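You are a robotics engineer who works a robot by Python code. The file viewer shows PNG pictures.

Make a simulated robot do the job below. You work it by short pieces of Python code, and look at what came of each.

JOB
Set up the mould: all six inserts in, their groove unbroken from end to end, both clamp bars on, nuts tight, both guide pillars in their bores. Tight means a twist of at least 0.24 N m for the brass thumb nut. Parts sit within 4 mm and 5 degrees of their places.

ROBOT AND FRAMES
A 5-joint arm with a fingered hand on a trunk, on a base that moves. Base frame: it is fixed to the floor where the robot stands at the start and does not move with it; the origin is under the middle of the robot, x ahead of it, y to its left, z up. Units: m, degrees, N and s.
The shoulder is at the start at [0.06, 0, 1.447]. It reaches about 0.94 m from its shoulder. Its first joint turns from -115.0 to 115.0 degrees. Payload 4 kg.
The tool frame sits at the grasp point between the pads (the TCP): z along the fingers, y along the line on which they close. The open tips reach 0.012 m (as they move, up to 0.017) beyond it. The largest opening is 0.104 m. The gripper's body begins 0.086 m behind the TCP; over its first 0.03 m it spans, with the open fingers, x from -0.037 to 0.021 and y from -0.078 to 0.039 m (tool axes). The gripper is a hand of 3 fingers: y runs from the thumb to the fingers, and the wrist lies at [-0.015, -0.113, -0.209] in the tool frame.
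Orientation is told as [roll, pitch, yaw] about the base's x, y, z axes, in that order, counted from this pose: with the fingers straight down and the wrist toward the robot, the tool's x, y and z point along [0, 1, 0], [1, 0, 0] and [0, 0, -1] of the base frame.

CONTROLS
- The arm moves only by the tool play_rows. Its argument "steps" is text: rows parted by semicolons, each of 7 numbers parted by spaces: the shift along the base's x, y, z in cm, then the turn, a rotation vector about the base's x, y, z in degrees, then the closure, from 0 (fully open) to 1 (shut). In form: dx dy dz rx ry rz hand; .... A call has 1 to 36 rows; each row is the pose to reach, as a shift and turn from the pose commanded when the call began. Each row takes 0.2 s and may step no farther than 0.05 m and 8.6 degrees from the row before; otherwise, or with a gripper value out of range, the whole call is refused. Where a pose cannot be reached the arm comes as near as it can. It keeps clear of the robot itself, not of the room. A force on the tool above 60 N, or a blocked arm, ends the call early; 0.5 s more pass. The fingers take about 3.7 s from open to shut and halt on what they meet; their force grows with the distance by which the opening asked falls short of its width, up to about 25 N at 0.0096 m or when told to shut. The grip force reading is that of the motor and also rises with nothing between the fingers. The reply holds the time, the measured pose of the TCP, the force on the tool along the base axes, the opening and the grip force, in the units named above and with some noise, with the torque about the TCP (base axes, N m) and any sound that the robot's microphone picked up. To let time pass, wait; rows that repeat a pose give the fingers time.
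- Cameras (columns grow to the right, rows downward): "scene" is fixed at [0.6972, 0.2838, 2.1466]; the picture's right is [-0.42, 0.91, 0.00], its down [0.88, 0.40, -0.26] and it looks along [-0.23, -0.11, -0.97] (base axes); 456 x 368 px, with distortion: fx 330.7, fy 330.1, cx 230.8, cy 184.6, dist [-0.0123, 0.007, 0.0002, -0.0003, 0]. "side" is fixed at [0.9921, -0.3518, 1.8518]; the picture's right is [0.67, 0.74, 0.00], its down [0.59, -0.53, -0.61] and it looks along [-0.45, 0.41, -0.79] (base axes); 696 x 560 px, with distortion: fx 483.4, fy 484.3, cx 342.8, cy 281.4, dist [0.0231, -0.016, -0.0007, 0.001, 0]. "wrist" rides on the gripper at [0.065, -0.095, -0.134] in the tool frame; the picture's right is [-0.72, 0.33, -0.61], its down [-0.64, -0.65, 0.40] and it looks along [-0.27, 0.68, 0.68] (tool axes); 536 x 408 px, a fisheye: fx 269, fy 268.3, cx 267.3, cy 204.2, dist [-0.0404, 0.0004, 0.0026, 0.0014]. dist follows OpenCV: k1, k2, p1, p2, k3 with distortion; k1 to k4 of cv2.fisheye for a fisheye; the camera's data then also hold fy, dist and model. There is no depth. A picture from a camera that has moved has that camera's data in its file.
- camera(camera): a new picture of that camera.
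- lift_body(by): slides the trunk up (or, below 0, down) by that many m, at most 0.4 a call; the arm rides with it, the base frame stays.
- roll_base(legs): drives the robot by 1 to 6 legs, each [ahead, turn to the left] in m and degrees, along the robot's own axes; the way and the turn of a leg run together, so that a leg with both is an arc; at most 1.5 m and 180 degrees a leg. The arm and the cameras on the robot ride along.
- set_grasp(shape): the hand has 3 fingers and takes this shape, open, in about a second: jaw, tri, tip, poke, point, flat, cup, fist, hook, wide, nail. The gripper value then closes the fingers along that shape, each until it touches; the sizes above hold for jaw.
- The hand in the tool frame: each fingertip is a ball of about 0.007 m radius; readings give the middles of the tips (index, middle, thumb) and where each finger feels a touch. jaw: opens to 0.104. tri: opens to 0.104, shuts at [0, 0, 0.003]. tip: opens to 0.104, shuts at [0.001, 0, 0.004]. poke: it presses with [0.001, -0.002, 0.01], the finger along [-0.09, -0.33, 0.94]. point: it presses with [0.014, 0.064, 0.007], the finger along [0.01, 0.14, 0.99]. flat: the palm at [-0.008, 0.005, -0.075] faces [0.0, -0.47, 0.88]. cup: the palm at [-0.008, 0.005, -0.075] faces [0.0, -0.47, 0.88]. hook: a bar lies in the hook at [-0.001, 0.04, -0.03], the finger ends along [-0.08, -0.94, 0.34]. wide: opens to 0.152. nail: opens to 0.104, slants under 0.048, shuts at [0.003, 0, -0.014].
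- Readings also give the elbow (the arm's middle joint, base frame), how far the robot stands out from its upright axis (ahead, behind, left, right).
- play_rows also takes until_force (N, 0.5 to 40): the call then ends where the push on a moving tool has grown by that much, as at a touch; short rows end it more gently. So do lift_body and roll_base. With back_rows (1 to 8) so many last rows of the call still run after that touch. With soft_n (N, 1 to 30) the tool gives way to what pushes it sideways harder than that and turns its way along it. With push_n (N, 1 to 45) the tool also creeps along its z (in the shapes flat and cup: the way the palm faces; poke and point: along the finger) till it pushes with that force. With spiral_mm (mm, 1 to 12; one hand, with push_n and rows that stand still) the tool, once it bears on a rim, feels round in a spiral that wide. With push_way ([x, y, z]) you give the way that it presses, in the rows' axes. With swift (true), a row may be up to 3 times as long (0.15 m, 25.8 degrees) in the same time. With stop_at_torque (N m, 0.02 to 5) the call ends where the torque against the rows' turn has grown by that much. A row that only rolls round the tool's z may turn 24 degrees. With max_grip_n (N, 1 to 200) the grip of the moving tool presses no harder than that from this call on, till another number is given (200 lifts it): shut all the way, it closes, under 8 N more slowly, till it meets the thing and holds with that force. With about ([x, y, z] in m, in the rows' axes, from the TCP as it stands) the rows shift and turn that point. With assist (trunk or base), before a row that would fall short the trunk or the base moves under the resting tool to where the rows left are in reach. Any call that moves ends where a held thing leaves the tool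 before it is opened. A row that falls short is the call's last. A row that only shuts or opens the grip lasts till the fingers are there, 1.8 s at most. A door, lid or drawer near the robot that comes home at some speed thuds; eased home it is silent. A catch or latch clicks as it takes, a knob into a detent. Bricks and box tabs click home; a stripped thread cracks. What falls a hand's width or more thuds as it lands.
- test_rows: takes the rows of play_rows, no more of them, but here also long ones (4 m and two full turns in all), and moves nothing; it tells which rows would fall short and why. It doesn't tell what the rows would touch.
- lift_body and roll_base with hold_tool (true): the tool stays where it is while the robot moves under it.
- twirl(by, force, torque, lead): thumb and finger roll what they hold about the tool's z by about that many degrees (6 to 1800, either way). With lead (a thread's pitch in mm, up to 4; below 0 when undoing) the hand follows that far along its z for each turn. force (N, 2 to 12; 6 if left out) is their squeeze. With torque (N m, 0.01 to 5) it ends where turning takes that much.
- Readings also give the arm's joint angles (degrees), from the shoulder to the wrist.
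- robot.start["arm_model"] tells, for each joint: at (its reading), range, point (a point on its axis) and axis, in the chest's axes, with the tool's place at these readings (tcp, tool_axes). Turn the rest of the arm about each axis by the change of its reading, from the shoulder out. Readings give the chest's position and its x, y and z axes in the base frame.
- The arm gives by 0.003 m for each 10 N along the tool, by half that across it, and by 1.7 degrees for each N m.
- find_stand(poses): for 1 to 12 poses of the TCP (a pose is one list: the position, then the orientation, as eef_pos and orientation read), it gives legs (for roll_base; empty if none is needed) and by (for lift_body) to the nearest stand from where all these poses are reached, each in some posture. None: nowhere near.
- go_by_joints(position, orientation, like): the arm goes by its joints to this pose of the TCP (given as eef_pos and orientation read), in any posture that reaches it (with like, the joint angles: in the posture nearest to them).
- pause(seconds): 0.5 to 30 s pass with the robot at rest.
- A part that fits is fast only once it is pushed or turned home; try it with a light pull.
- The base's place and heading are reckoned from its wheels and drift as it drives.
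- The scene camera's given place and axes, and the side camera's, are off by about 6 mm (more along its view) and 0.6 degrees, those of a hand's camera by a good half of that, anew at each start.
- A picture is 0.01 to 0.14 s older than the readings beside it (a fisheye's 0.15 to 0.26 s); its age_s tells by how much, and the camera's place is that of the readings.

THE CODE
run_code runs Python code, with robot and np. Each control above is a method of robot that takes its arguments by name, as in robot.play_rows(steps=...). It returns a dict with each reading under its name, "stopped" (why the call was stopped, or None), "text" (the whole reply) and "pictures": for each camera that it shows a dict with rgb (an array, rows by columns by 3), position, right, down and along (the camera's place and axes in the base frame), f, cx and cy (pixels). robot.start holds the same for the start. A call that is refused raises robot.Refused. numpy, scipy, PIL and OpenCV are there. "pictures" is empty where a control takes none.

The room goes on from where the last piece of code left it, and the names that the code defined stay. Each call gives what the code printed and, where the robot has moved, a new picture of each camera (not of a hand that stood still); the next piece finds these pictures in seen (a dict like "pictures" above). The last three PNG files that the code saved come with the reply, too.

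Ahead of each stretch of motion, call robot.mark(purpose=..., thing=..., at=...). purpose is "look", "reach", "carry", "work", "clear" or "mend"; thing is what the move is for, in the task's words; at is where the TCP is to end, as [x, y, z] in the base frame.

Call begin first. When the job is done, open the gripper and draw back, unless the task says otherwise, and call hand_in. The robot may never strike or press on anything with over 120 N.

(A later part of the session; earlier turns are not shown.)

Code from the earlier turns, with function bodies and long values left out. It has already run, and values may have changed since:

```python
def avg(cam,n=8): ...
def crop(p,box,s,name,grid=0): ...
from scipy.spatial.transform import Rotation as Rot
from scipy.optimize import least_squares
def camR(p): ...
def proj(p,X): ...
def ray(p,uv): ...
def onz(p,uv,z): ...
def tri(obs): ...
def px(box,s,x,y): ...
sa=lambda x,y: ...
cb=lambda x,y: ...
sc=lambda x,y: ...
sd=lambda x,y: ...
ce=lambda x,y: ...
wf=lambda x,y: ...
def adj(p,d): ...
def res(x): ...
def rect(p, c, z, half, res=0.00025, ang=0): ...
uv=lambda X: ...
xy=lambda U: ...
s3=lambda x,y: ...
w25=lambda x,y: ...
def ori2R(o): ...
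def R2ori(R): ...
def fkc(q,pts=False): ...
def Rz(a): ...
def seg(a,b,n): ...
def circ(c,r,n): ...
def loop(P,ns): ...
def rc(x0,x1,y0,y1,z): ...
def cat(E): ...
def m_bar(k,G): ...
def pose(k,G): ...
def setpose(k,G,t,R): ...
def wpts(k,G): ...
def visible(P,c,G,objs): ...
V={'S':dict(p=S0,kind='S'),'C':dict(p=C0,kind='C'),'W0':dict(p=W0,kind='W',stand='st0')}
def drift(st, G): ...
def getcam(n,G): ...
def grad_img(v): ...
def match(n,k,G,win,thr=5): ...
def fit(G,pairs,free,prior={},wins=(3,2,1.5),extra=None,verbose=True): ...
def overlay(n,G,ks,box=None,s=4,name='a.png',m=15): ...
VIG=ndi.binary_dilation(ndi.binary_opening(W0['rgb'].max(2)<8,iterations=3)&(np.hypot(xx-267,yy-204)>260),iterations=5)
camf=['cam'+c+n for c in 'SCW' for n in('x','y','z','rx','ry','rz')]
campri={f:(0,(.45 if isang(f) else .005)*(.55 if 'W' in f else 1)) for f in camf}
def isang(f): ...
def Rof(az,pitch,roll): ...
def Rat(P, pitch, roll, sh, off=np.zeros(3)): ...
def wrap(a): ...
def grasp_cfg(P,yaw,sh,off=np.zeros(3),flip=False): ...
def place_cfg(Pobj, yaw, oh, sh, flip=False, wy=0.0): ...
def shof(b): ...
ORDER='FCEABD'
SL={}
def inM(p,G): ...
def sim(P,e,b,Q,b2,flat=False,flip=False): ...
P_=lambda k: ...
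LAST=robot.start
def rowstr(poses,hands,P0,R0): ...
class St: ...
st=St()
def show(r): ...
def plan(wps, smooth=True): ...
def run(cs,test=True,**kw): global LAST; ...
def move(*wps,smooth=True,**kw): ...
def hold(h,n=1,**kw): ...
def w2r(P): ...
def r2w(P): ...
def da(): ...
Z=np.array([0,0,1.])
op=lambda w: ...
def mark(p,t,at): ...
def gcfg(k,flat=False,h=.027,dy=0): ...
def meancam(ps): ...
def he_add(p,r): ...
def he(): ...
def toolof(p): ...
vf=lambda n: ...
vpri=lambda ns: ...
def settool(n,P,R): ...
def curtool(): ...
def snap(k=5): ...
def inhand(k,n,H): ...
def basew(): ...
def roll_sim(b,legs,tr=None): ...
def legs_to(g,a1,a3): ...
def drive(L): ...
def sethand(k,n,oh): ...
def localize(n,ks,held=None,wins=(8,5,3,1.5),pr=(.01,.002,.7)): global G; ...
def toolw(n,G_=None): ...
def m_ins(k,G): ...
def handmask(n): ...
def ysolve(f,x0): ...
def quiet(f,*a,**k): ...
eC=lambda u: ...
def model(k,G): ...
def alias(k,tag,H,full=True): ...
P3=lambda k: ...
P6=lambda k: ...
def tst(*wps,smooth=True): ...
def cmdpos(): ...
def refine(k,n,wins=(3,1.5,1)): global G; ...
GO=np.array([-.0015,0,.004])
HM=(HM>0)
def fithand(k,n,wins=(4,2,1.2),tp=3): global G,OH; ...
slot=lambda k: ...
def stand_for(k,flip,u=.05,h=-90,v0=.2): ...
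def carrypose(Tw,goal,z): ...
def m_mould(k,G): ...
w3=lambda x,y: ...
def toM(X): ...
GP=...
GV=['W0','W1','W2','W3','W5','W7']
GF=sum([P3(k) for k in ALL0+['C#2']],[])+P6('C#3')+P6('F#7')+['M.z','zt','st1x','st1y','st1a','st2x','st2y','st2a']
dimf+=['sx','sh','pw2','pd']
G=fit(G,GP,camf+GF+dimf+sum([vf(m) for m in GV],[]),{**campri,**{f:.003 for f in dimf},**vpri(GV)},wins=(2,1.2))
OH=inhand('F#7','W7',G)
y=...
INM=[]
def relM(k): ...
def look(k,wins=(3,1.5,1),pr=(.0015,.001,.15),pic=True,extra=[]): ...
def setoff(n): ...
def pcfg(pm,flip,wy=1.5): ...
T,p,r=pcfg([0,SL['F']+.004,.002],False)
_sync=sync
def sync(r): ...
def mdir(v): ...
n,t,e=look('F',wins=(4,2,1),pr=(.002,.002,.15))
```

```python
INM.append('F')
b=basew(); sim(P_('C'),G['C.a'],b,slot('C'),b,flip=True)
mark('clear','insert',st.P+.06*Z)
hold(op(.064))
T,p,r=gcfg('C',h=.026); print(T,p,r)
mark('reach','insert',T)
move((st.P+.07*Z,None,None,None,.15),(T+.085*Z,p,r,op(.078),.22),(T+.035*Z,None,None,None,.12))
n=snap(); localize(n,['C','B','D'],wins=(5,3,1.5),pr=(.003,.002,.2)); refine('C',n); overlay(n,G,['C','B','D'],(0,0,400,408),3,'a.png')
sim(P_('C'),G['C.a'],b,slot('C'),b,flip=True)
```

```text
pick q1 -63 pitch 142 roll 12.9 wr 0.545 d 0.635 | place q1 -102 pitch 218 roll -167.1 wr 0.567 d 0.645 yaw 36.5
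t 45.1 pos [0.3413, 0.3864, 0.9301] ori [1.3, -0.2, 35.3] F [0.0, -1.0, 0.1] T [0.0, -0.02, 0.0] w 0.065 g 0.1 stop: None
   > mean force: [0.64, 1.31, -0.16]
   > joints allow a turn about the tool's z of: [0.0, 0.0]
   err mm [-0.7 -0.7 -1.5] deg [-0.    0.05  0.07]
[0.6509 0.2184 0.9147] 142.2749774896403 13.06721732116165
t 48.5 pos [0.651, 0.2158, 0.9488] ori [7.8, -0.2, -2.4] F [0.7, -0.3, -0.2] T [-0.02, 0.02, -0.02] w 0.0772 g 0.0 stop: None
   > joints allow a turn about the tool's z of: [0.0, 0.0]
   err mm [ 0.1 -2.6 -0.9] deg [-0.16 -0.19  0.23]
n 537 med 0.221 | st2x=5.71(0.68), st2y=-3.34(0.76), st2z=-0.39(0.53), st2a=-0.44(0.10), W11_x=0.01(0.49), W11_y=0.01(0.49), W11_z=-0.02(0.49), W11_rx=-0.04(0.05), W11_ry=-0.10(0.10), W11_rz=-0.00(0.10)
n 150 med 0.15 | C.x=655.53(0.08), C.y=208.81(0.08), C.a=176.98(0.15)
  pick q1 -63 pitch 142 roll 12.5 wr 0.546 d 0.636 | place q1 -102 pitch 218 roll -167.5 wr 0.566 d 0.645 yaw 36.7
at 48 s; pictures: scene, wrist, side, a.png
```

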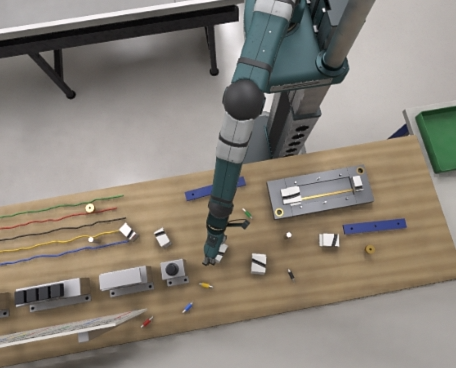

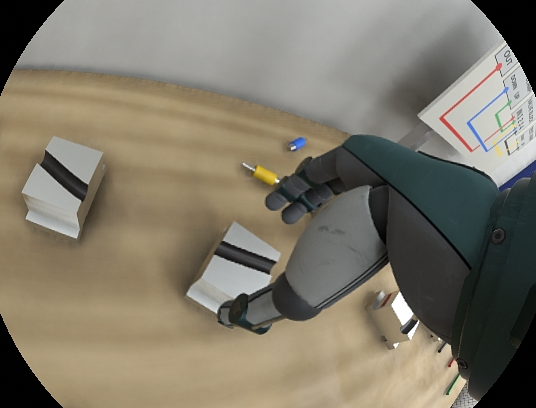

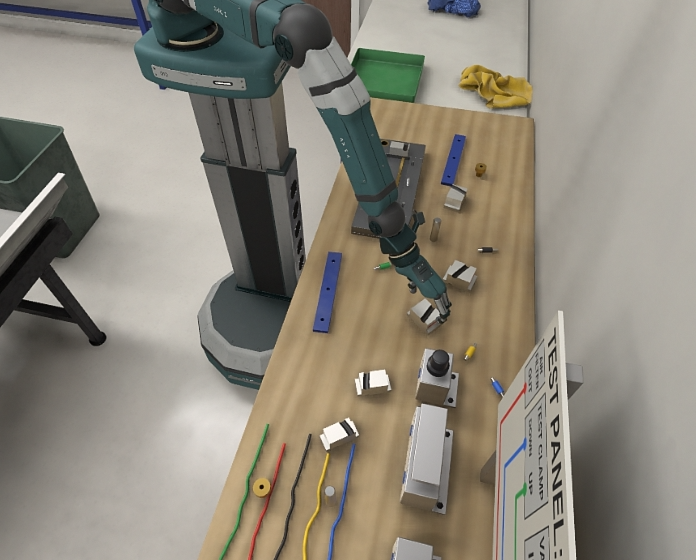

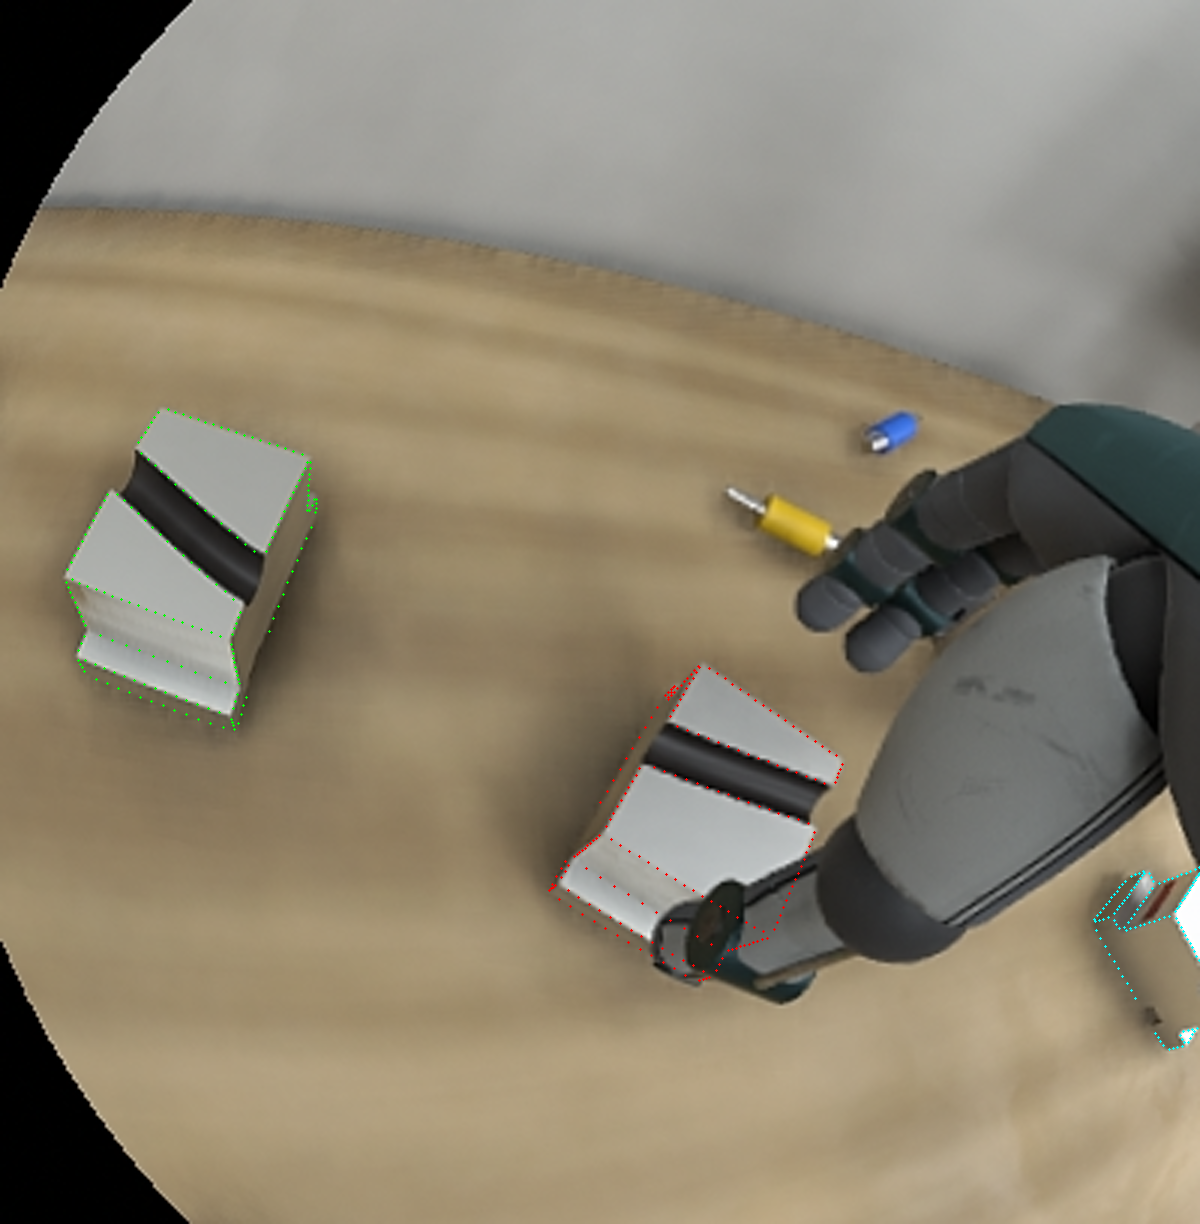

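```python
def grab(k,flat=False,h=.025,lm=[],**kw):
    global OH
    T,p,r=gcfg(k,flat,h); move((T,p,r,None,.08)); hold(1,1,**kw)
    n=snap(); 
    if lm: localize(n,lm,wins=(3,1.5),pr=(.0015,.001,.1))
    OH=inhand(k,n,G); fithand(k,n); return n
n=grab('C',lm=['B','D'])
st.off=np.zeros(3)
T,p,r=pcfg([0,SL['C']+.007,.04],True,wy=0)
mark('carry','insert',T-.05*Z)
P1=w2r(xy([.54,-.04,1.005]))
move((st.P+.06*Z,None,None,None,.12),(P1,(st.pitch+p)/2,(st.roll+r)/2,None,.2),(T+.012*Z,p,r,None,.2),(T,None,None,None,.1))
n,t,e=look('C',wins=(8,5,3,1.5,1),pr=(.005,.002,.3))
overlay(n,G,['M','C','F','B'],(0,0,536,408),2.3,'b.png')
```

```text
t 50.0 pos [0.6513, 0.2156, 0.9137] ori [7.6, 0.0, -2.4] F [0.1, 0.8, -0.6] T [0.02, 0.01, -0.02] w 0.0772 g 0.0 stop: None
   > joints allow a turn about the tool's z of: [0.0, 0.0]
   err mm [-0.6 -0.3 -0. ] deg [-0.15  0.01  0.17]
t 51.9 pos [0.6512, 0.2155, 0.9142] ori [7.6, 0.0, -2.4] F [0.5, -1.0, 0.8] T [0.01, 0.08, 0.04] w 0.0481 g 25.5 stop: None
   > mean force: [0.23, 0.16, -0.02]
   > touch: [[0.0062, 0.0287, 0.0041], [-0.0108, 0.0306, 0.0041], [0.0007, -0.0258, 0.0027]]
   > joints allow a turn about the tool's z of: [0.0, 0.0]
   err mm [-0.7 -0.4  0.5] deg [-0.15  0.01  0.17]
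n 276 med 0.124 | st2x=4.83(0.58), st2y=-3.67(0.62), st2z=-0.36(0.48), st2a=-0.48(0.07), W12_x=-0.10(0.48), W12_y=-0.04(0.48), W12_z=-0.09(0.45), W12_rx=0.07(0.05), W12_ry=-0.03(0.10), W12_rz=-0.02(0.08)
n 144 med 0.172 | C.x=654.74(0.33), C.y=208.85(0.18), C.z=883.81(0.38), C.a=177.35(0.15), C.rx=0.09(0.27), C.ry=0.63(0.36)
in hand [-0.72  0.28  3.61] [-172.16   -0.55  -90.41]
plan tilt/yaw [-0.    0.    2.52] pitch 217.1 roll -166.9
Traceback (most recent call last):
  File "code32", line 13, in <module>
    move((st.P+.06*Z,None,None,None,.12),(P1,(st.pitch+p)/2,(st.roll+r)/2,None,.2),(T+.012*Z,p,r,None,.2),(T,None,None,None,.1))
    ~~~~^^^^^^^^^^^^^^^^^^^^^^^^^^^^^^^^^^^^^^^^^^^^^^^^^^^^^^^^^^^^^^^^^^^^^^^^^^^^^^^^^^^^^^^^^^^^^^^^^^^^^^^^^^^^^^^^^^^^^^^^
  File "code10", line 41, in move
    def move(*wps,smooth=True,**kw): return run(plan(wps,smooth),**kw)
                                            ~~~^^^^^^^^^^^^^^^^^^^^^^^
  File "code10", line 35, in run
    if not t.startswith('every'): raise RuntimeError(t)
                                  ^^^^^^^^^^^^^^^^^^^^^
RuntimeError: would fall short: row 28, 29, 30, 31, 32, 33, 34, 35 (row 28: the arm can't take that pose from this posture; short by 0.015 m and 351.0 degrees; another posture of the arm reaches the last pose; with assist the robot looks for a place from which the rows are in reach)
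fingertips at the last pose, as now bent (base frame): [[0.29, 0.402, 0.98], [0.279, 0.414, 0.978], [0.336, 0.446, 0.981]]
at 52 s; pictures: scene, wrist, side
```

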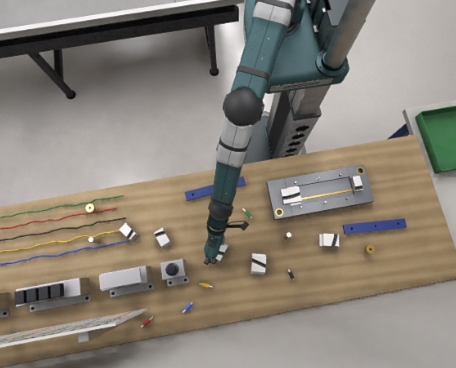

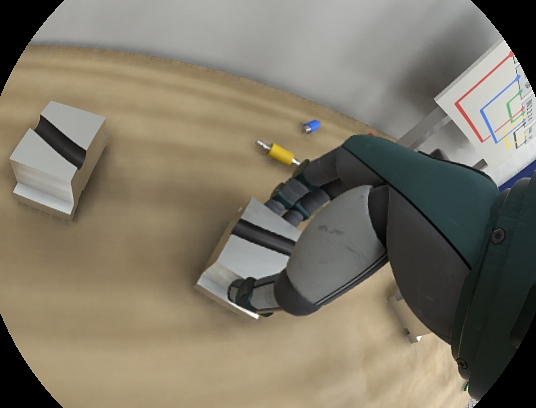

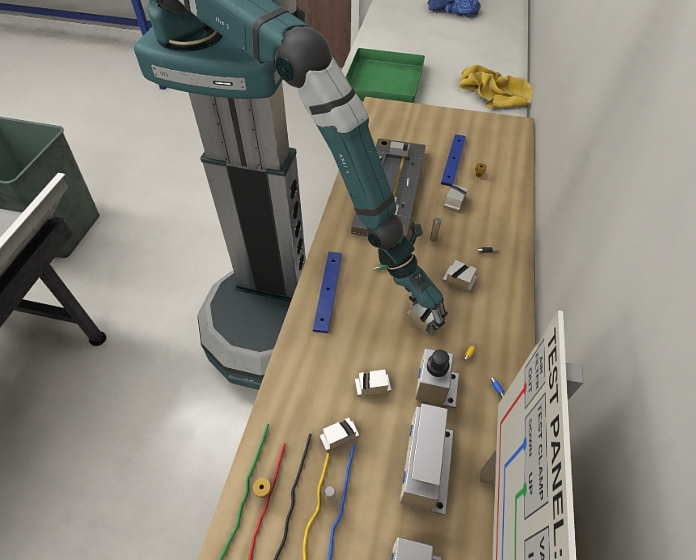

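```python
def rowstr(poses,hands,P0,R0):
    out=[]; pv=np.zeros(3)
    for (P,R),h in zip(poses,hands):
        v=Rot.from_matrix(R@R0.T).as_rotvec(degrees=True); a=np.linalg.norm(v)
        if a>90:
            w=v*(1-360/a)
            if np.linalg.norm(w-pv)<np.linalg.norm(v-pv): v=w
        pv=v; out.append('%.3f %.3f %.3f %.3f %.3f %.3f %.3f'%(*((P-P0)*100),*v,h))
    return '; '.join(out)
move((st.P+.06*Z,None,None,None,.12),(P1,(st.pitch+p)/2,(st.roll+r)/2,None,.2),(T+.012*Z,p,r,None,.2),(T,None,None,None,.1))
n,t,e=look('C',wins=(8,5,3,1.5,1),pr=(.005,.002,.3))
overlay(n,G,['M','C','F','B'],(0,0,536,408),2.3,'b.png')
```

```text
t 59.2 pos [0.311, 0.4268, 0.9841] ori [7.9, 0.5, -141.8] F [-0.1, 0.2, -2.7] T [0.01, 0.0, 0.01] w 0.0463 g 24.8 stop: None
   > touch: [[0.0054, 0.0297, 0.004], [-0.0107, 0.0297, 0.0043], [0.0002, -0.0262, 0.0027]]
   > joints allow a turn about the tool's z of: [0.0, 0.0]
   err mm [-0.9 -0.5  0.6] deg [-0.11  0.04  0.36]
n 425 med 0.239 | st2x=1.88(0.56), st2y=-4.99(0.62), st2z=0.89(0.52), st2a=-0.62(0.11), W13_x=-0.03(0.50), W13_y=-0.01(0.50), W13_z=0.06(0.49), W13_rx=-0.03(0.06), W13_ry=-0.06(0.07), W13_rz=-0.02(0.11)
n 144 med 0.178 | C.x=312.50(0.21), C.y=422.22(0.13), C.z=954.50(0.31), C.a=37.64(0.14), C.rx=0.16(0.22), C.ry=-0.23(0.35)
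in hand [-1.12  0.28  4.05] [-171.91   -0.31  -90.31]
C in mould mm [ -3.64 -53.76  40.99] slot y -61.8 deg [ 0.16 -0.23  2.46]
at 59 s; pictures: scene, wrist, side, a.png, b.png
```

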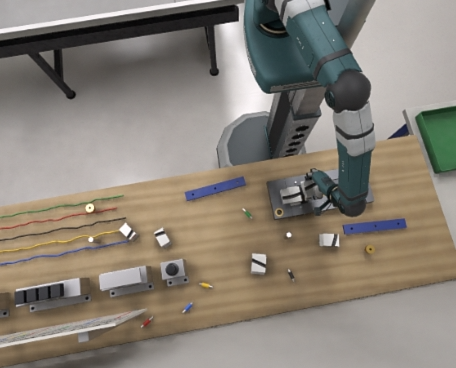

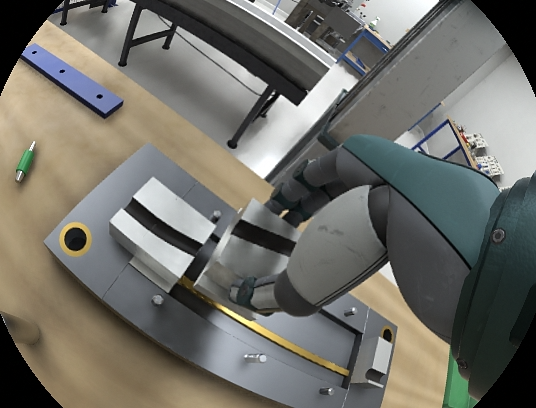

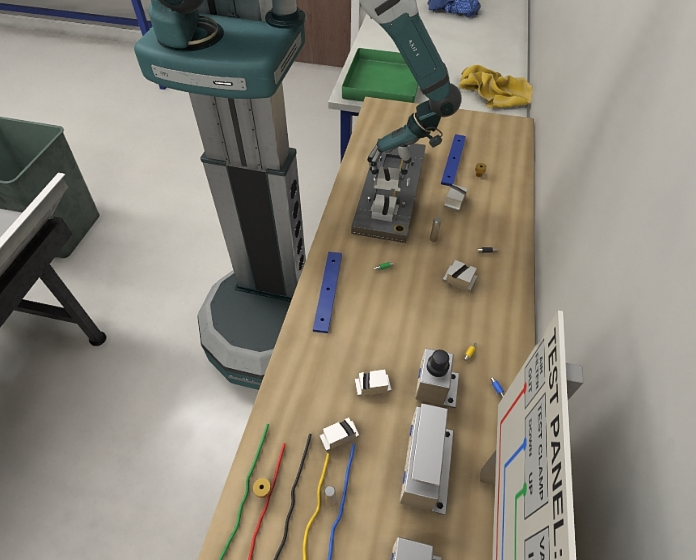

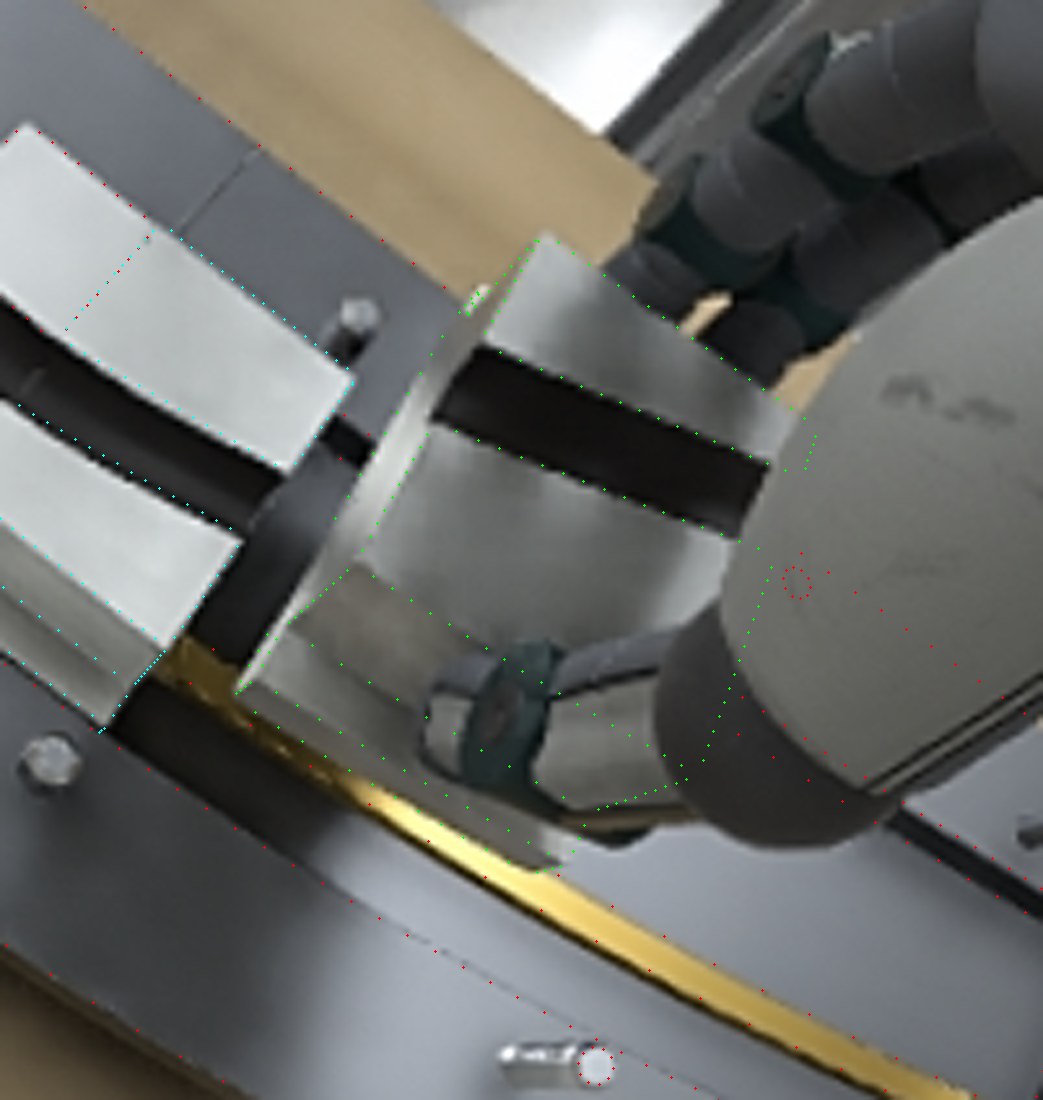

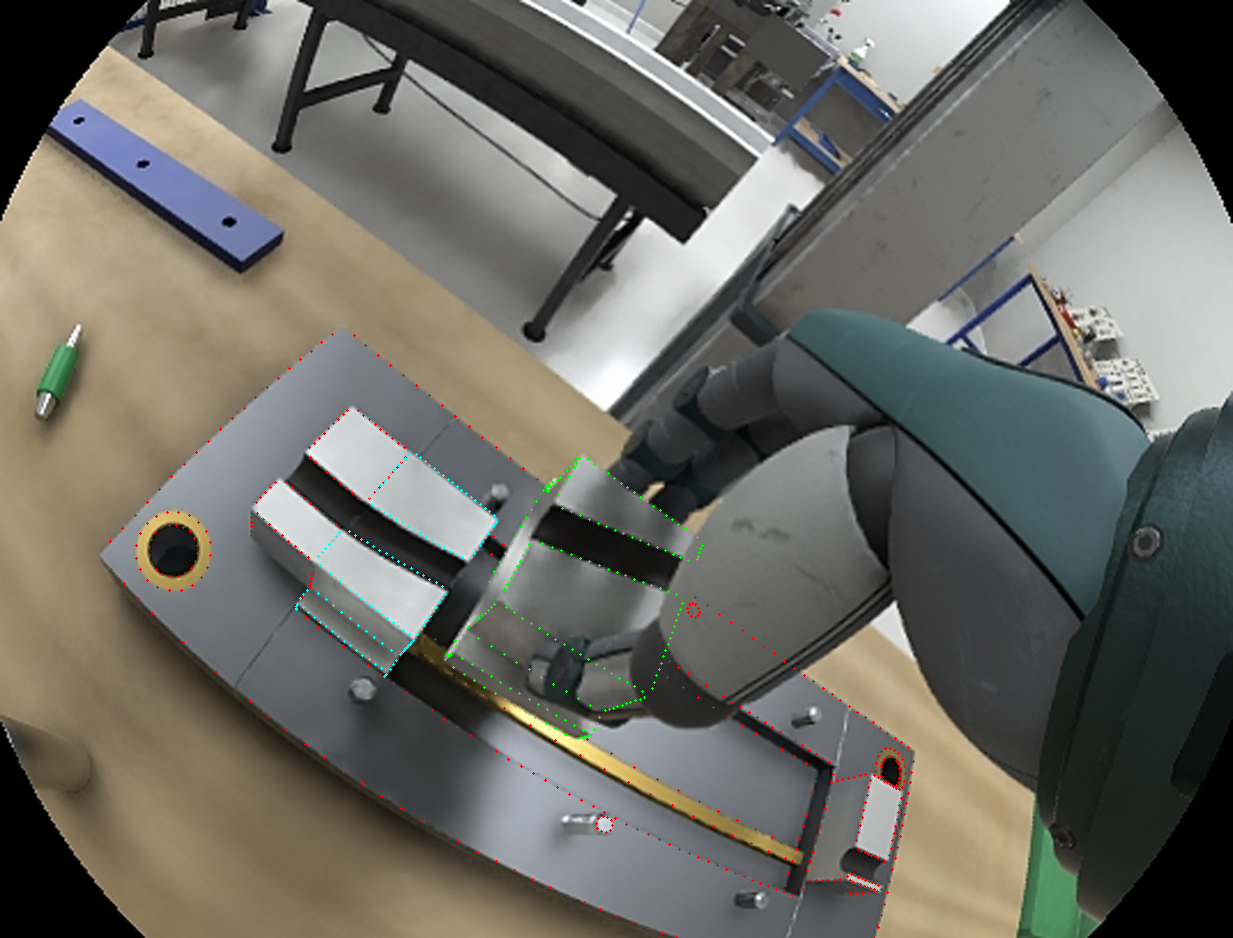

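```python
alias('C','13',G); alias('F','m',G)
V['W13']['objs']=['M','bar1','C#13','F#m']; V['W13']['mask']=HM|VIG
GP+=[('W13',k) for k in V['W13']['objs']]; GV+=['W13']; GF+=P6('C#13')+P6('F#m'); G['st2z']=G['st1z']=0
for s,v in zip('xya',(.00448,-.00189,-.51)):
    if s!='a': G['W13_'+s]+=G['st2'+s]-v
    G['st2'+s]=v
G['W13_z']+=.0009
def extra(H):
    o1=inhand('C#13','W13',H); o2=inhand('F#7','W7',H)
    return [((o1[0]+o1[1]@[0,0,.026])[1]-.0018)/.0004,((o2[0]+o2[1]@[0,0,.026])[1]+.0012)/.0004]
vp2=lambda ns:{f:(0,.15 if isang(f) else .0008) for n in ns for f in vf(n)}
G=fit(G,GP,camf+GF+dimf+sum([vf(m) for m in GV],[]),{**campri,**{f:.003 for f in dimf},**vp2(GV)},wins=(2,1.2),extra=extra)
y=-G['pl']
for k in ORDER: SL[k]=y+G['w'+k]/2; y+=G['w'+k]
setpose('F',G,*pose('F#m',G)); print(relM('F'),SL)
OH=inhand('C#13','W13',G); setoff('W13')
T,p,r=pcfg([0,SL['C']+.005,.004],True)
```

```text
n 9051 med 0.166 | camSx=1.61(1.78), camSy=4.19(1.98), camSz=-1.77(2.26), camSrx=-0.15(0.05), camSry=-0.19(0.06), camSrz=0.12(0.12), camCx=1.86(2.85), camCy=1.91(2.21), camCz=-0.57(2.45), camCrx=-0.01(0.09), camCry=-0.19(0.13), camCrz=0.17(0.12), camWx=0.58(1.25), camWy=2.25(0.88), camWz=1.36(1.40), camWrx=-0.17(0.10), camWry=-0.34(0.08), camWrz=-0.09(0.09), M.x=285.64(1.01), M.y=469.34(0.89), M.a=35.21(0.13), bar1.x=441.86(0.66), bar1.y=95.28(0.78), bar1.a=40.64(0.13), bar2.x=319.85(1.43), bar2.y=710.69(1.14), bar2.a=30.68(0.14), A.x=444.05(1.17), A.y=570.96(0.90), A.a=292.80(0.27), B.x=635.10(0.91), B.y=363.79(0.81), B.a=199.68(0.16), C#0.x=685.29(0.83), C#0.y=237.02(0.87), C#0.a=132.74(0.20), D.x=698.80(0.84), D.y=0.87(1.06), D.a=236.42(0.22), E.x=733.13(0.97), E.y=-124.98(1.23), E.a=253.06(0.25), F#0.x=654.08(1.06), F#0.y=-226.64(1.28), F#0.a=20.95(0.19), C#2.x=684.49(0.88), C#2.y=235.56(0.89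), C#2.a=132.43(0.30), C#3.x=602.90(0.89), C#3.y=186.13(0.93), C#3.z=988.88(2.06), C#3.a=177.07(0.38), C#3.rx=-0.65(0.32), C#3.ry=-7.36(0.33), F#7.x=358.68(0.92), F#7.y=383.46(0.80), F#7.z=959.55(2.07), F#7.a=34.35(0.22), F#7.rx=0.16(0.29), F#7.ry=0.12(0.29), M.z=911.68(2.05), zt=882.38(2.07), st1x=-0.13(1.37), st1y=-0.28(1.19), st1a=-0.13(0.13), st2x=4.29(1.07), st2y=-2.27(1.01), st2a=-0.59(0.14), C#13.x=313.59(0.95), C#13.y=423.24(0.85), C#13.z=952.64(2.07), C#13.a=37.65(0.19), C#13.rx=0.19(0.22), C#13.ry=-0.28(0.36), F#m.x=345.87(0.92), F#m.y=382.67(0.86), F#m.z=900.07(2.15), F#m.a=34.92(0.31), F#m.rx=-0.35(0.61), F#m.ry=0.58(0.35), ia=28.01(0.07), if=36.04(0.09), ih=11.01(0.14), iH=37.17(0.15), g=6.58(0.04), lev=6.13(0.03), wA=43.84(0.24), wB=50.01(0.15), wC=47.24(0.16), wD=36.05(0.17), wE=32.21(0.20), wF=40.11(0.17), mW=74.64(0.15), mL=194.62(0.39), pw=36.84(0.10), pl=125.58(0.30), e0=125.47(0.29), e1=153.72(0.32), ea=28.10(0.09), eh=26.31(0.14), bx=52.04(0.16), by=173.73(0.36), br=10.07(0.10), kx=15.87(0.11), kw=3.68(0.09), kz=-5.97(0.26), barw=18.04(0.07), barl=119.84(0.25), bart=9.40(0.15), barx1=-0.11(0.17), barx2=-0.07(0.26), bary=89.91(0.24), barr=4.02(0.10), sx=47.95(0.17), sh=26.42(0.31), pw2=37.32(0.25), pd=12.30(0.33), W0_x=-0.26(0.66), W0_y=-0.03(0.68), W0_z=0.06(0.48), W0_rx=0.08(0.07), W0_ry=-0.01(0.08), W0_rz=0.05(0.09), W1_x=-0.03(0.56), W1_y=0.10(0.58), W1_z=-0.41(0.44), W1_rx=-0.02(0.10), W1_ry=-0.03(0.11), W1_rz=-0.06(0.10), W2_x=0.20(0.56), W2_y=-0.22(0.57), W2_z=-0.35(0.47), W2_rx=-0.10(0.10), W2_ry=-0.04(0.11), W2_rz=-0.05(0.12), W3_x=0.51(0.73), W3_y=0.10(0.68), W3_z=-0.02(0.44), W3_rx=0.03(0.08), W3_ry=-0.04(0.09), W3_rz=-0.08(0.11), W5_x=-0.51(0.73), W5_y=-0.10(0.68), W5_z=0.06(0.46), W5_rx=0.12(0.09), W5_ry=0.03(0.11), W5_rz=0.18(0.11), W7_x=0.49(0.69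), W7_y=0.43(0.72), W7_z=0.06(0.41), W7_rx=-0.02(0.07), W7_ry=-0.03(0.08), W7_rz=0.06(0.11), W13_x=-0.49(0.69), W13_y=-0.43(0.72), W13_z=0.67(0.41), W13_rx=-0.01(0.08), W13_ry=-0.08(0.09), W13_rz=-0.03(0.11)
(array([-0.0008, -0.1055, -0.0116]), array([-0.3513,  0.576 , -0.289 ])) {'F': np.float64(-0.10552619502509544), 'C': np.float64(-0.06184628387681087), 'E': np.float64(-0.02211746234681789), 'A': np.float64(0.015910280820019378), 'B': np.float64(0.06283709700354503), 'D': np.float64(0.10586720790601184)}
off [ 0.8  0.7 -0.8]
plan tilt/yaw [-1.01 -0.21  0.41] pitch 217.4 roll -164.9
at 59 s; pictures: none, as the robot has not moved
```

```python
move((T+.028*Z,p,r,None,.06),(T,None,None,None,.07))
n,t,e=look('C')
def seat(k,n,flip,gap=.004):
    setoff(n); T,p,r=pcfg([0,SL[k]+gap,.002],flip)
    move((T,p,r,None,.01),(T-.018*Z,None,None,None,.015),until_force=5,smooth=False)
    return look(k,wins=(5,3,1.5,1),pr=(.002,.003,.15))
def slide(k,t,f=6):
    d=SL[k]-t[1]; mark('work','insert',st.P+mdir([0,d,0]))
    move((st.P+mdir([0,d-.0045,0]),None,None,None,.008),until_force=f,smooth=False)
    return look(k,wins=(4,2,1),pr=(.002,.002,.15))
if abs(t[0])<.002 and abs(e[2])<2: n,t,e=seat('C',n,True)
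```

```text
t 60.7 pos [0.316, 0.4273, 0.9472] ori [9.1, 0.4, -143.8] F [-0.8, 0.6, -3.2] T [0.01, -0.04, 0.0] w 0.0463 g 25.4 stop: None
   > touch: [[0.0065, 0.03, 0.0034], [-0.011, 0.0304, 0.0042], [-0.0002, -0.0259, 0.0027]]
   > joints allow a turn about the tool's z of: [0.0, 0.0]
   err mm [-0.4 -0.2  0.6] deg [-0.06  0.13  0.26]
n 400 med 0.141 | st2x=4.39(0.51), st2y=-2.82(0.55), st2z=-0.84(0.47), st2a=-0.46(0.09), W14_x=0.01(0.47), W14_y=-0.06(0.48), W14_z=-0.21(0.45), W14_rx=-0.03(0.06), W14_ry=0.10(0.06), W14_rz=0.09(0.09)
n 140 med 0.177 | C.x=319.16(0.21), C.y=422.46(0.13), C.z=914.46(0.30), C.a=35.97(0.14), C.rx=-1.23(0.23), C.ry=-0.08(0.33)
in hand [-0.64  1.75  5.53] [-172.15   -0.25  -90.31]
C in mould mm [  0.36 -57.62   2.78] slot y -61.8 deg [-1.23 -0.08  0.76]
off [ 0.4  0.4 -0.3]
plan tilt/yaw [-1.28 -0.27  0.52] pitch 217.4 roll -164.8
t 62.7 pos [0.3163, 0.4264, 0.932] ori [8.9, 0.3, -143.9] F [-2.1, -0.8, -0.3] T [-0.07, 0.12, -0.04] w 0.0468 g 24.6 stop: stopped in row 7: the force on the tool changed by as much as was asked; the commanded pose now lies on the row's line, as far along as the tool got
   > touch: [[0.0058, 0.0298, 0.0041], [-0.0113, 0.0304, 0.0041], [0.0, -0.0258, 0.0037]]
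   > joints allow a turn about the tool's z of: [0.0, 0.0]
   > stopped in row 7: the force on the tool changed by as much as was asked; the commanded pose now lies on the row's line, as far along as the tool got
n 353 med 0.229 | st2x=5.40(0.52), st2y=-3.38(0.56), st2z=-0.54(0.52), st2a=-0.51(0.10), W15_x=0.06(0.49), W15_y=-0.03(0.49), W15_z=-0.02(0.49), W15_rx=-0.08(0.06), W15_ry=0.00(0.07), W15_rz=-0.03(0.09)
n 108 med 0.168 | C.x=319.19(0.42), C.y=421.37(0.29), C.z=900.30(0.46), C.a=35.56(0.19), C.rx=-0.02(0.35), C.ry=0.74(0.46)
in hand [-0.75  2.05  5.42] [-171.05   -1.    -90.08]
C in mould mm [ -0.25 -58.53 -11.39] slot y -61.8 deg [-0.02  0.74  0.35]
at 63 s; pictures: scene, wrist, side, a.png
```

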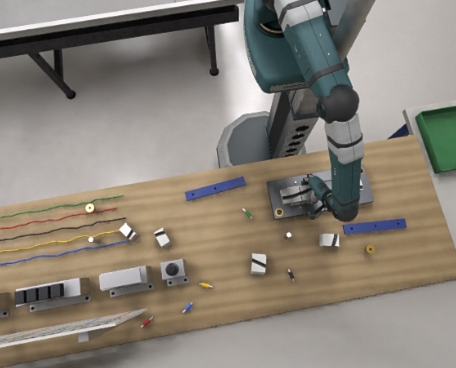

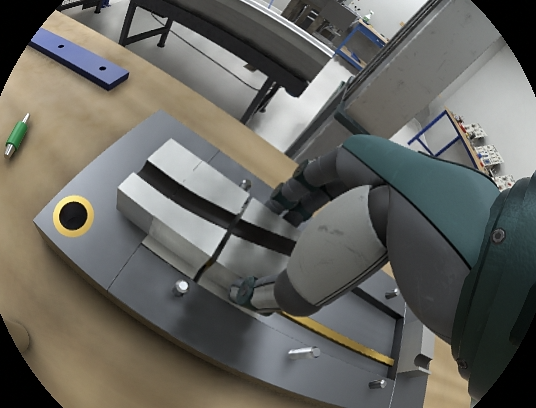

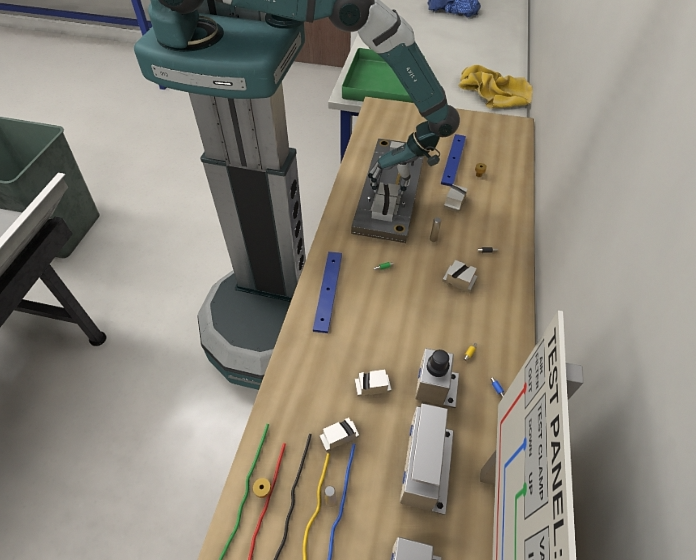

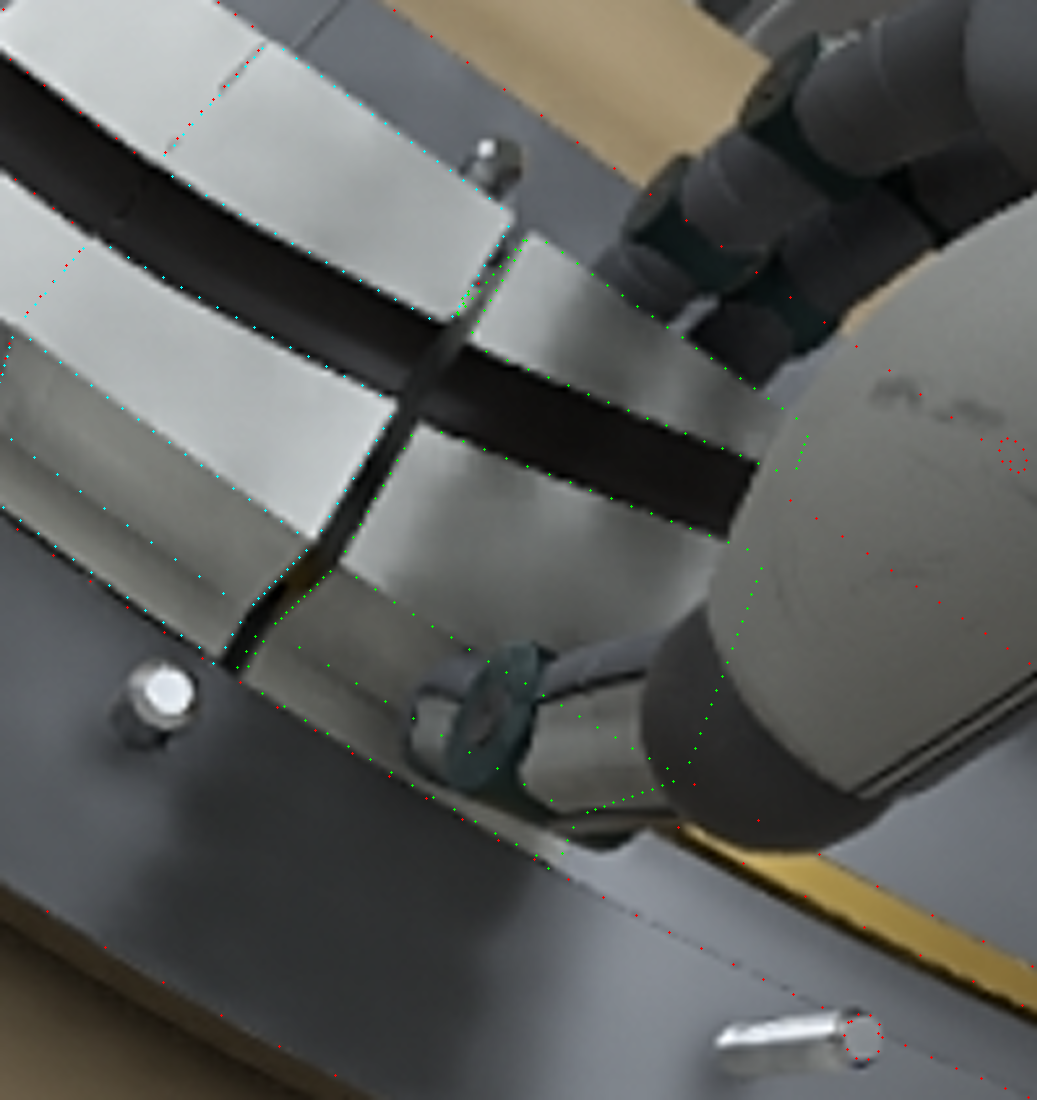

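```python
n,t,e=slide('C',t)
b=basew()
def rollof(k,b):
    sh=shof(b); P=P_(k); az=np.degrees(np.arctan2(*(P-sh)[1::-1])); yaw=az+(G[k+'.a']-az+90)%180-90; return grasp_cfg(P+.026*Z,yaw,sh,GO)[2]
for ro in(-12,12):
  for ub in(.06,.10):
    R2=(ub,least_squares(lambda x:[rollof('E',(ub,x[0],-55))-ro],[-.8]).x[0],-55)
    L2=(ub,ysolve(lambda v:quiet(sim,P_('E'),G['E.a'],R2,slot('E'),(ub,v,-90),flip=True),.3),-90); print(ro,R2,L2)
    sim(P_('E'),G['E.a'],R2,slot('E'),L2,flip=True)
    for v in(-.4,-.34,-.2):
        def f(u,q=quiet):
            sp=xy([u,v,G['zt']]); return q(sim,sp,q(sim,P_('A'),G['A.a'],b,sp,R2,flat=True),L2,slot('A'),L2)
        u=ysolve(f,.45); print(' spot',round(u,3),v); f(u,lambda g,*a,**k:g(*a,**k))
    print(' B roll',rollof('B',L2))
```

```text
t 64.4 pos [0.3196, 0.4209, 0.9331] ori [9.3, 0.4, -144.7] F [-8.0, 6.3, -2.7] T [-0.01, 0.12, -0.15] w 0.0468 g 24.6 stop: stopped in row 5: the force on the tool changed by as much as was asked; the commanded pose now lies on the row's line, as far along as the tool got
   > touch: [[0.0054, 0.0299, 0.004], [-0.0118, 0.03, 0.0039], [-0.0019, -0.0262, 0.0028]]
   > joints allow a turn about the tool's z of: [0.0, 0.0]
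   > stopped in row 5: the force on the tool changed by as much as was asked; the commanded pose now lies on the row's line, as far along as the tool got
n 349 med 0.137 | st2x=4.95(0.52), st2y=-2.12(0.56), st2z=-0.11(0.51), st2a=-0.54(0.09), W16_x=-0.03(0.49), W16_y=0.08(0.49), W16_z=-0.01(0.49), W16_rx=-0.01(0.06), W16_ry=0.01(0.07), W16_rz=-0.03(0.09)
n 90 med 0.17 | C.x=321.28(0.52), C.y=418.61(0.82), C.z=900.71(0.54), C.a=34.97(0.66), C.rx=0.37(1.05), C.ry=0.68(0.51)
in hand [-2.34  2.21  5.54] [-170.41   -1.    -90.5 ]
C in mould mm [ -0.13 -62.   -10.97] slot y -61.8 deg [ 0.37  0.68 -0.24]
-12 (0.06, np.float64(-0.7157483456803161), -55) (0.06, np.float64(0.33693851501263455), -90)
  pick q1 -84 pitch 142 roll -12.0 wr 0.383 d 0.502 | place q1 -81 pitch 218 roll 168.0 wr 0.564 d 0.642 yaw 35.2
 spot 0.36 -0.4
  pick q1 -99 pitch 140 roll 26.1 wr 0.510 d 0.612 | place q1 -105 pitch 140 roll 26.1 wr 0.318 d 0.464 yaw -25.3
  pick q1 -23 pitch 143 roll -8.1 wr 0.627 d 0.706 | place q1 -84 pitch 143 roll -8.1 wr 0.332 d 0.451 yaw 35.2
 spot 0.375 -0.34
  pick q1 -99 pitch 140 roll 26.1 wr 0.510 d 0.612 | place q1 -108 pitch 140 roll 26.1 wr 0.376 d 0.505 yaw -22.2
  pick q1 -26 pitch 143 roll -8.1 wr 0.579 d 0.664 | place q1 -84 pitch 143 roll -8.1 wr 0.332 d 0.451 yaw 35.2
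 spot 0.383 -0.2
  pick q1 -99 pitch 140 roll 26.1 wr 0.510 d 0.612 | place q1 -115 pitch 140 roll 26.1 wr 0.502 d 0.604 yaw -15.2
  pick q1 -33 pitch 143 roll -8.1 wr 0.463 d 0.565 | place q1 -84 pitch 143 roll -8.1 wr 0.332 d 0.451 yaw 35.2
 B roll -15.198986550432636
-12 (0.1, np.float64(-0.6940289015705845), -55) (0.1, np.float64(0.3303522109983956), -90)
  pick q1 -84 pitch 142 roll -12.0 wr 0.338 d 0.468 | place q1 -81 pitch 218 roll 168.0 wr 0.524 d 0.607 yaw 35.2
 spot 0.39 -0.4
  pick q1 -99 pitch 140 roll 26.1 wr 0.510 d 0.612 | place q1 -104 pitch 140 roll 26.1 wr 0.295 d 0.448 yaw -26.1
  pick q1 -23 pitch 143 roll -7.7 wr 0.617 d 0.697 | place q1 -84 pitch 143 roll -7.7 wr 0.291 d 0.422 yaw 35.2
 spot 0.406 -0.34
  pick q1 -99 pitch 140 roll 26.1 wr 0.510 d 0.612 | place q1 -108 pitch 140 roll 26.1 wr 0.353 d 0.488 yaw -22.9
  pick q1 -26 pitch 143 roll -7.7 wr 0.569 d 0.655 | place q1 -84 pitch 143 roll -7.7 wr 0.291 d 0.422 yaw 35.2
 spot 0.417 -0.2
  pick q1 -99 pitch 140 roll 26.1 wr 0.510 d 0.612 | place q1 -115 pitch 140 roll 26.1 wr 0.479 d 0.586 yaw -15.7
  pick q1 -33 pitch 143 roll -7.7 wr 0.454 d 0.558 | place q1 -84 pitch 143 roll -7.7 wr 0.291 d 0.422 yaw 35.2
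 B roll -16.39561745391518
12 (0.06, np.float64(-0.9810054799439812), -55) (0.06, np.float64(0.20355643491156486), -90)
  pick q1 -103 pitch 142 roll 12.0 wr 0.549 d 0.639 | place q1 -100 pitch 218 roll -168.0 wr 0.565 d 0.644 yaw 35.2
 spot 0.551 -0.4
  pick q1 -99 pitch 140 roll 26.1 wr 0.510 d 0.612 | place q1 -107 pitch 140 roll 26.1 wr 0.645 d 0.728 yaw -23.6
  pick q1 -40 pitch 142 roll 11.3 wr 0.614 d 0.696 | place q1 -99 pitch 142 roll 11.3 wr 0.334 d 0.455 yaw 35.2
 spot 0.545 -0.34
  pick q1 -99 pitch 140 roll 26.1 wr 0.510 d 0.612 | place q1 -110 pitch 140 roll 26.1 wr 0.692 d 0.769 yaw -20.7
  pick q1 -43 pitch 142 roll 11.3 wr 0.566 d 0.654 | place q1 -99 pitch 142 roll 11.3 wr 0.334 d 0.455 yaw 35.2
 spot 0.506 -0.2
  pick q1 -99 pitch 140 roll 26.1 wr 0.510 d 0.612 | place q1 -117 pitch 140 roll 26.1 wr 0.794 d 0.863 yaw -13.7
  pick q1 -50 pitch 142 roll 11.3 wr 0.445 d 0.552 | place q1 -99 pitch 142 roll 11.3 wr 0.334 d 0.455 yaw 35.2
 B roll -3.75628283127989
12 (0.1, np.float64(-0.9371732973159558), -55) (0.1, np.float64(0.21044096437314636), -90)
  pick q1 -103 pitch 142 roll 12.0 wr 0.490 d 0.589 | place q1 -100 pitch 218 roll -168.0 wr 0.524 d 0.609 yaw 35.2
 spot 0.576 -0.4
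  pick q1 -99 pitch 140 roll 26.1 wr 0.510 d 0.612 | place q1 -106 pitch 140 roll 26.1 wr 0.601 d 0.689 yaw -24.8
  pick q1 -39 pitch 142 roll 11.3 wr 0.609 d 0.692 | place q1 -99 pitch 142 roll 11.3 wr 0.294 d 0.426 yaw 35.2
 spot 0.572 -0.34
  pick q1 -99 pitch 140 roll 26.1 wr 0.510 d 0.612 | place q1 -109 pitch 140 roll 26.1 wr 0.648 d 0.731 yaw -21.8
  pick q1 -42 pitch 142 roll 11.3 wr 0.562 d 0.651 | place q1 -99 pitch 142 roll 11.3 wr 0.294 d 0.426 yaw 35.2
 spot 0.539 -0.2
  pick q1 -99 pitch 140 roll 26.1 wr 0.510 d 0.612 | place q1 -116 pitch 140 roll 26.1 wr 0.752 d 0.824 yaw -14.7
  pick q1 -49 pitch 142 roll 11.3 wr 0.443 d 0.551 | place q1 -99 pitch 142 roll 11.3 wr 0.294 d 0.426 yaw 35.2
 B roll -5.67945502433335
at 64 s; pictures: scene, wrist, side, a.png
```

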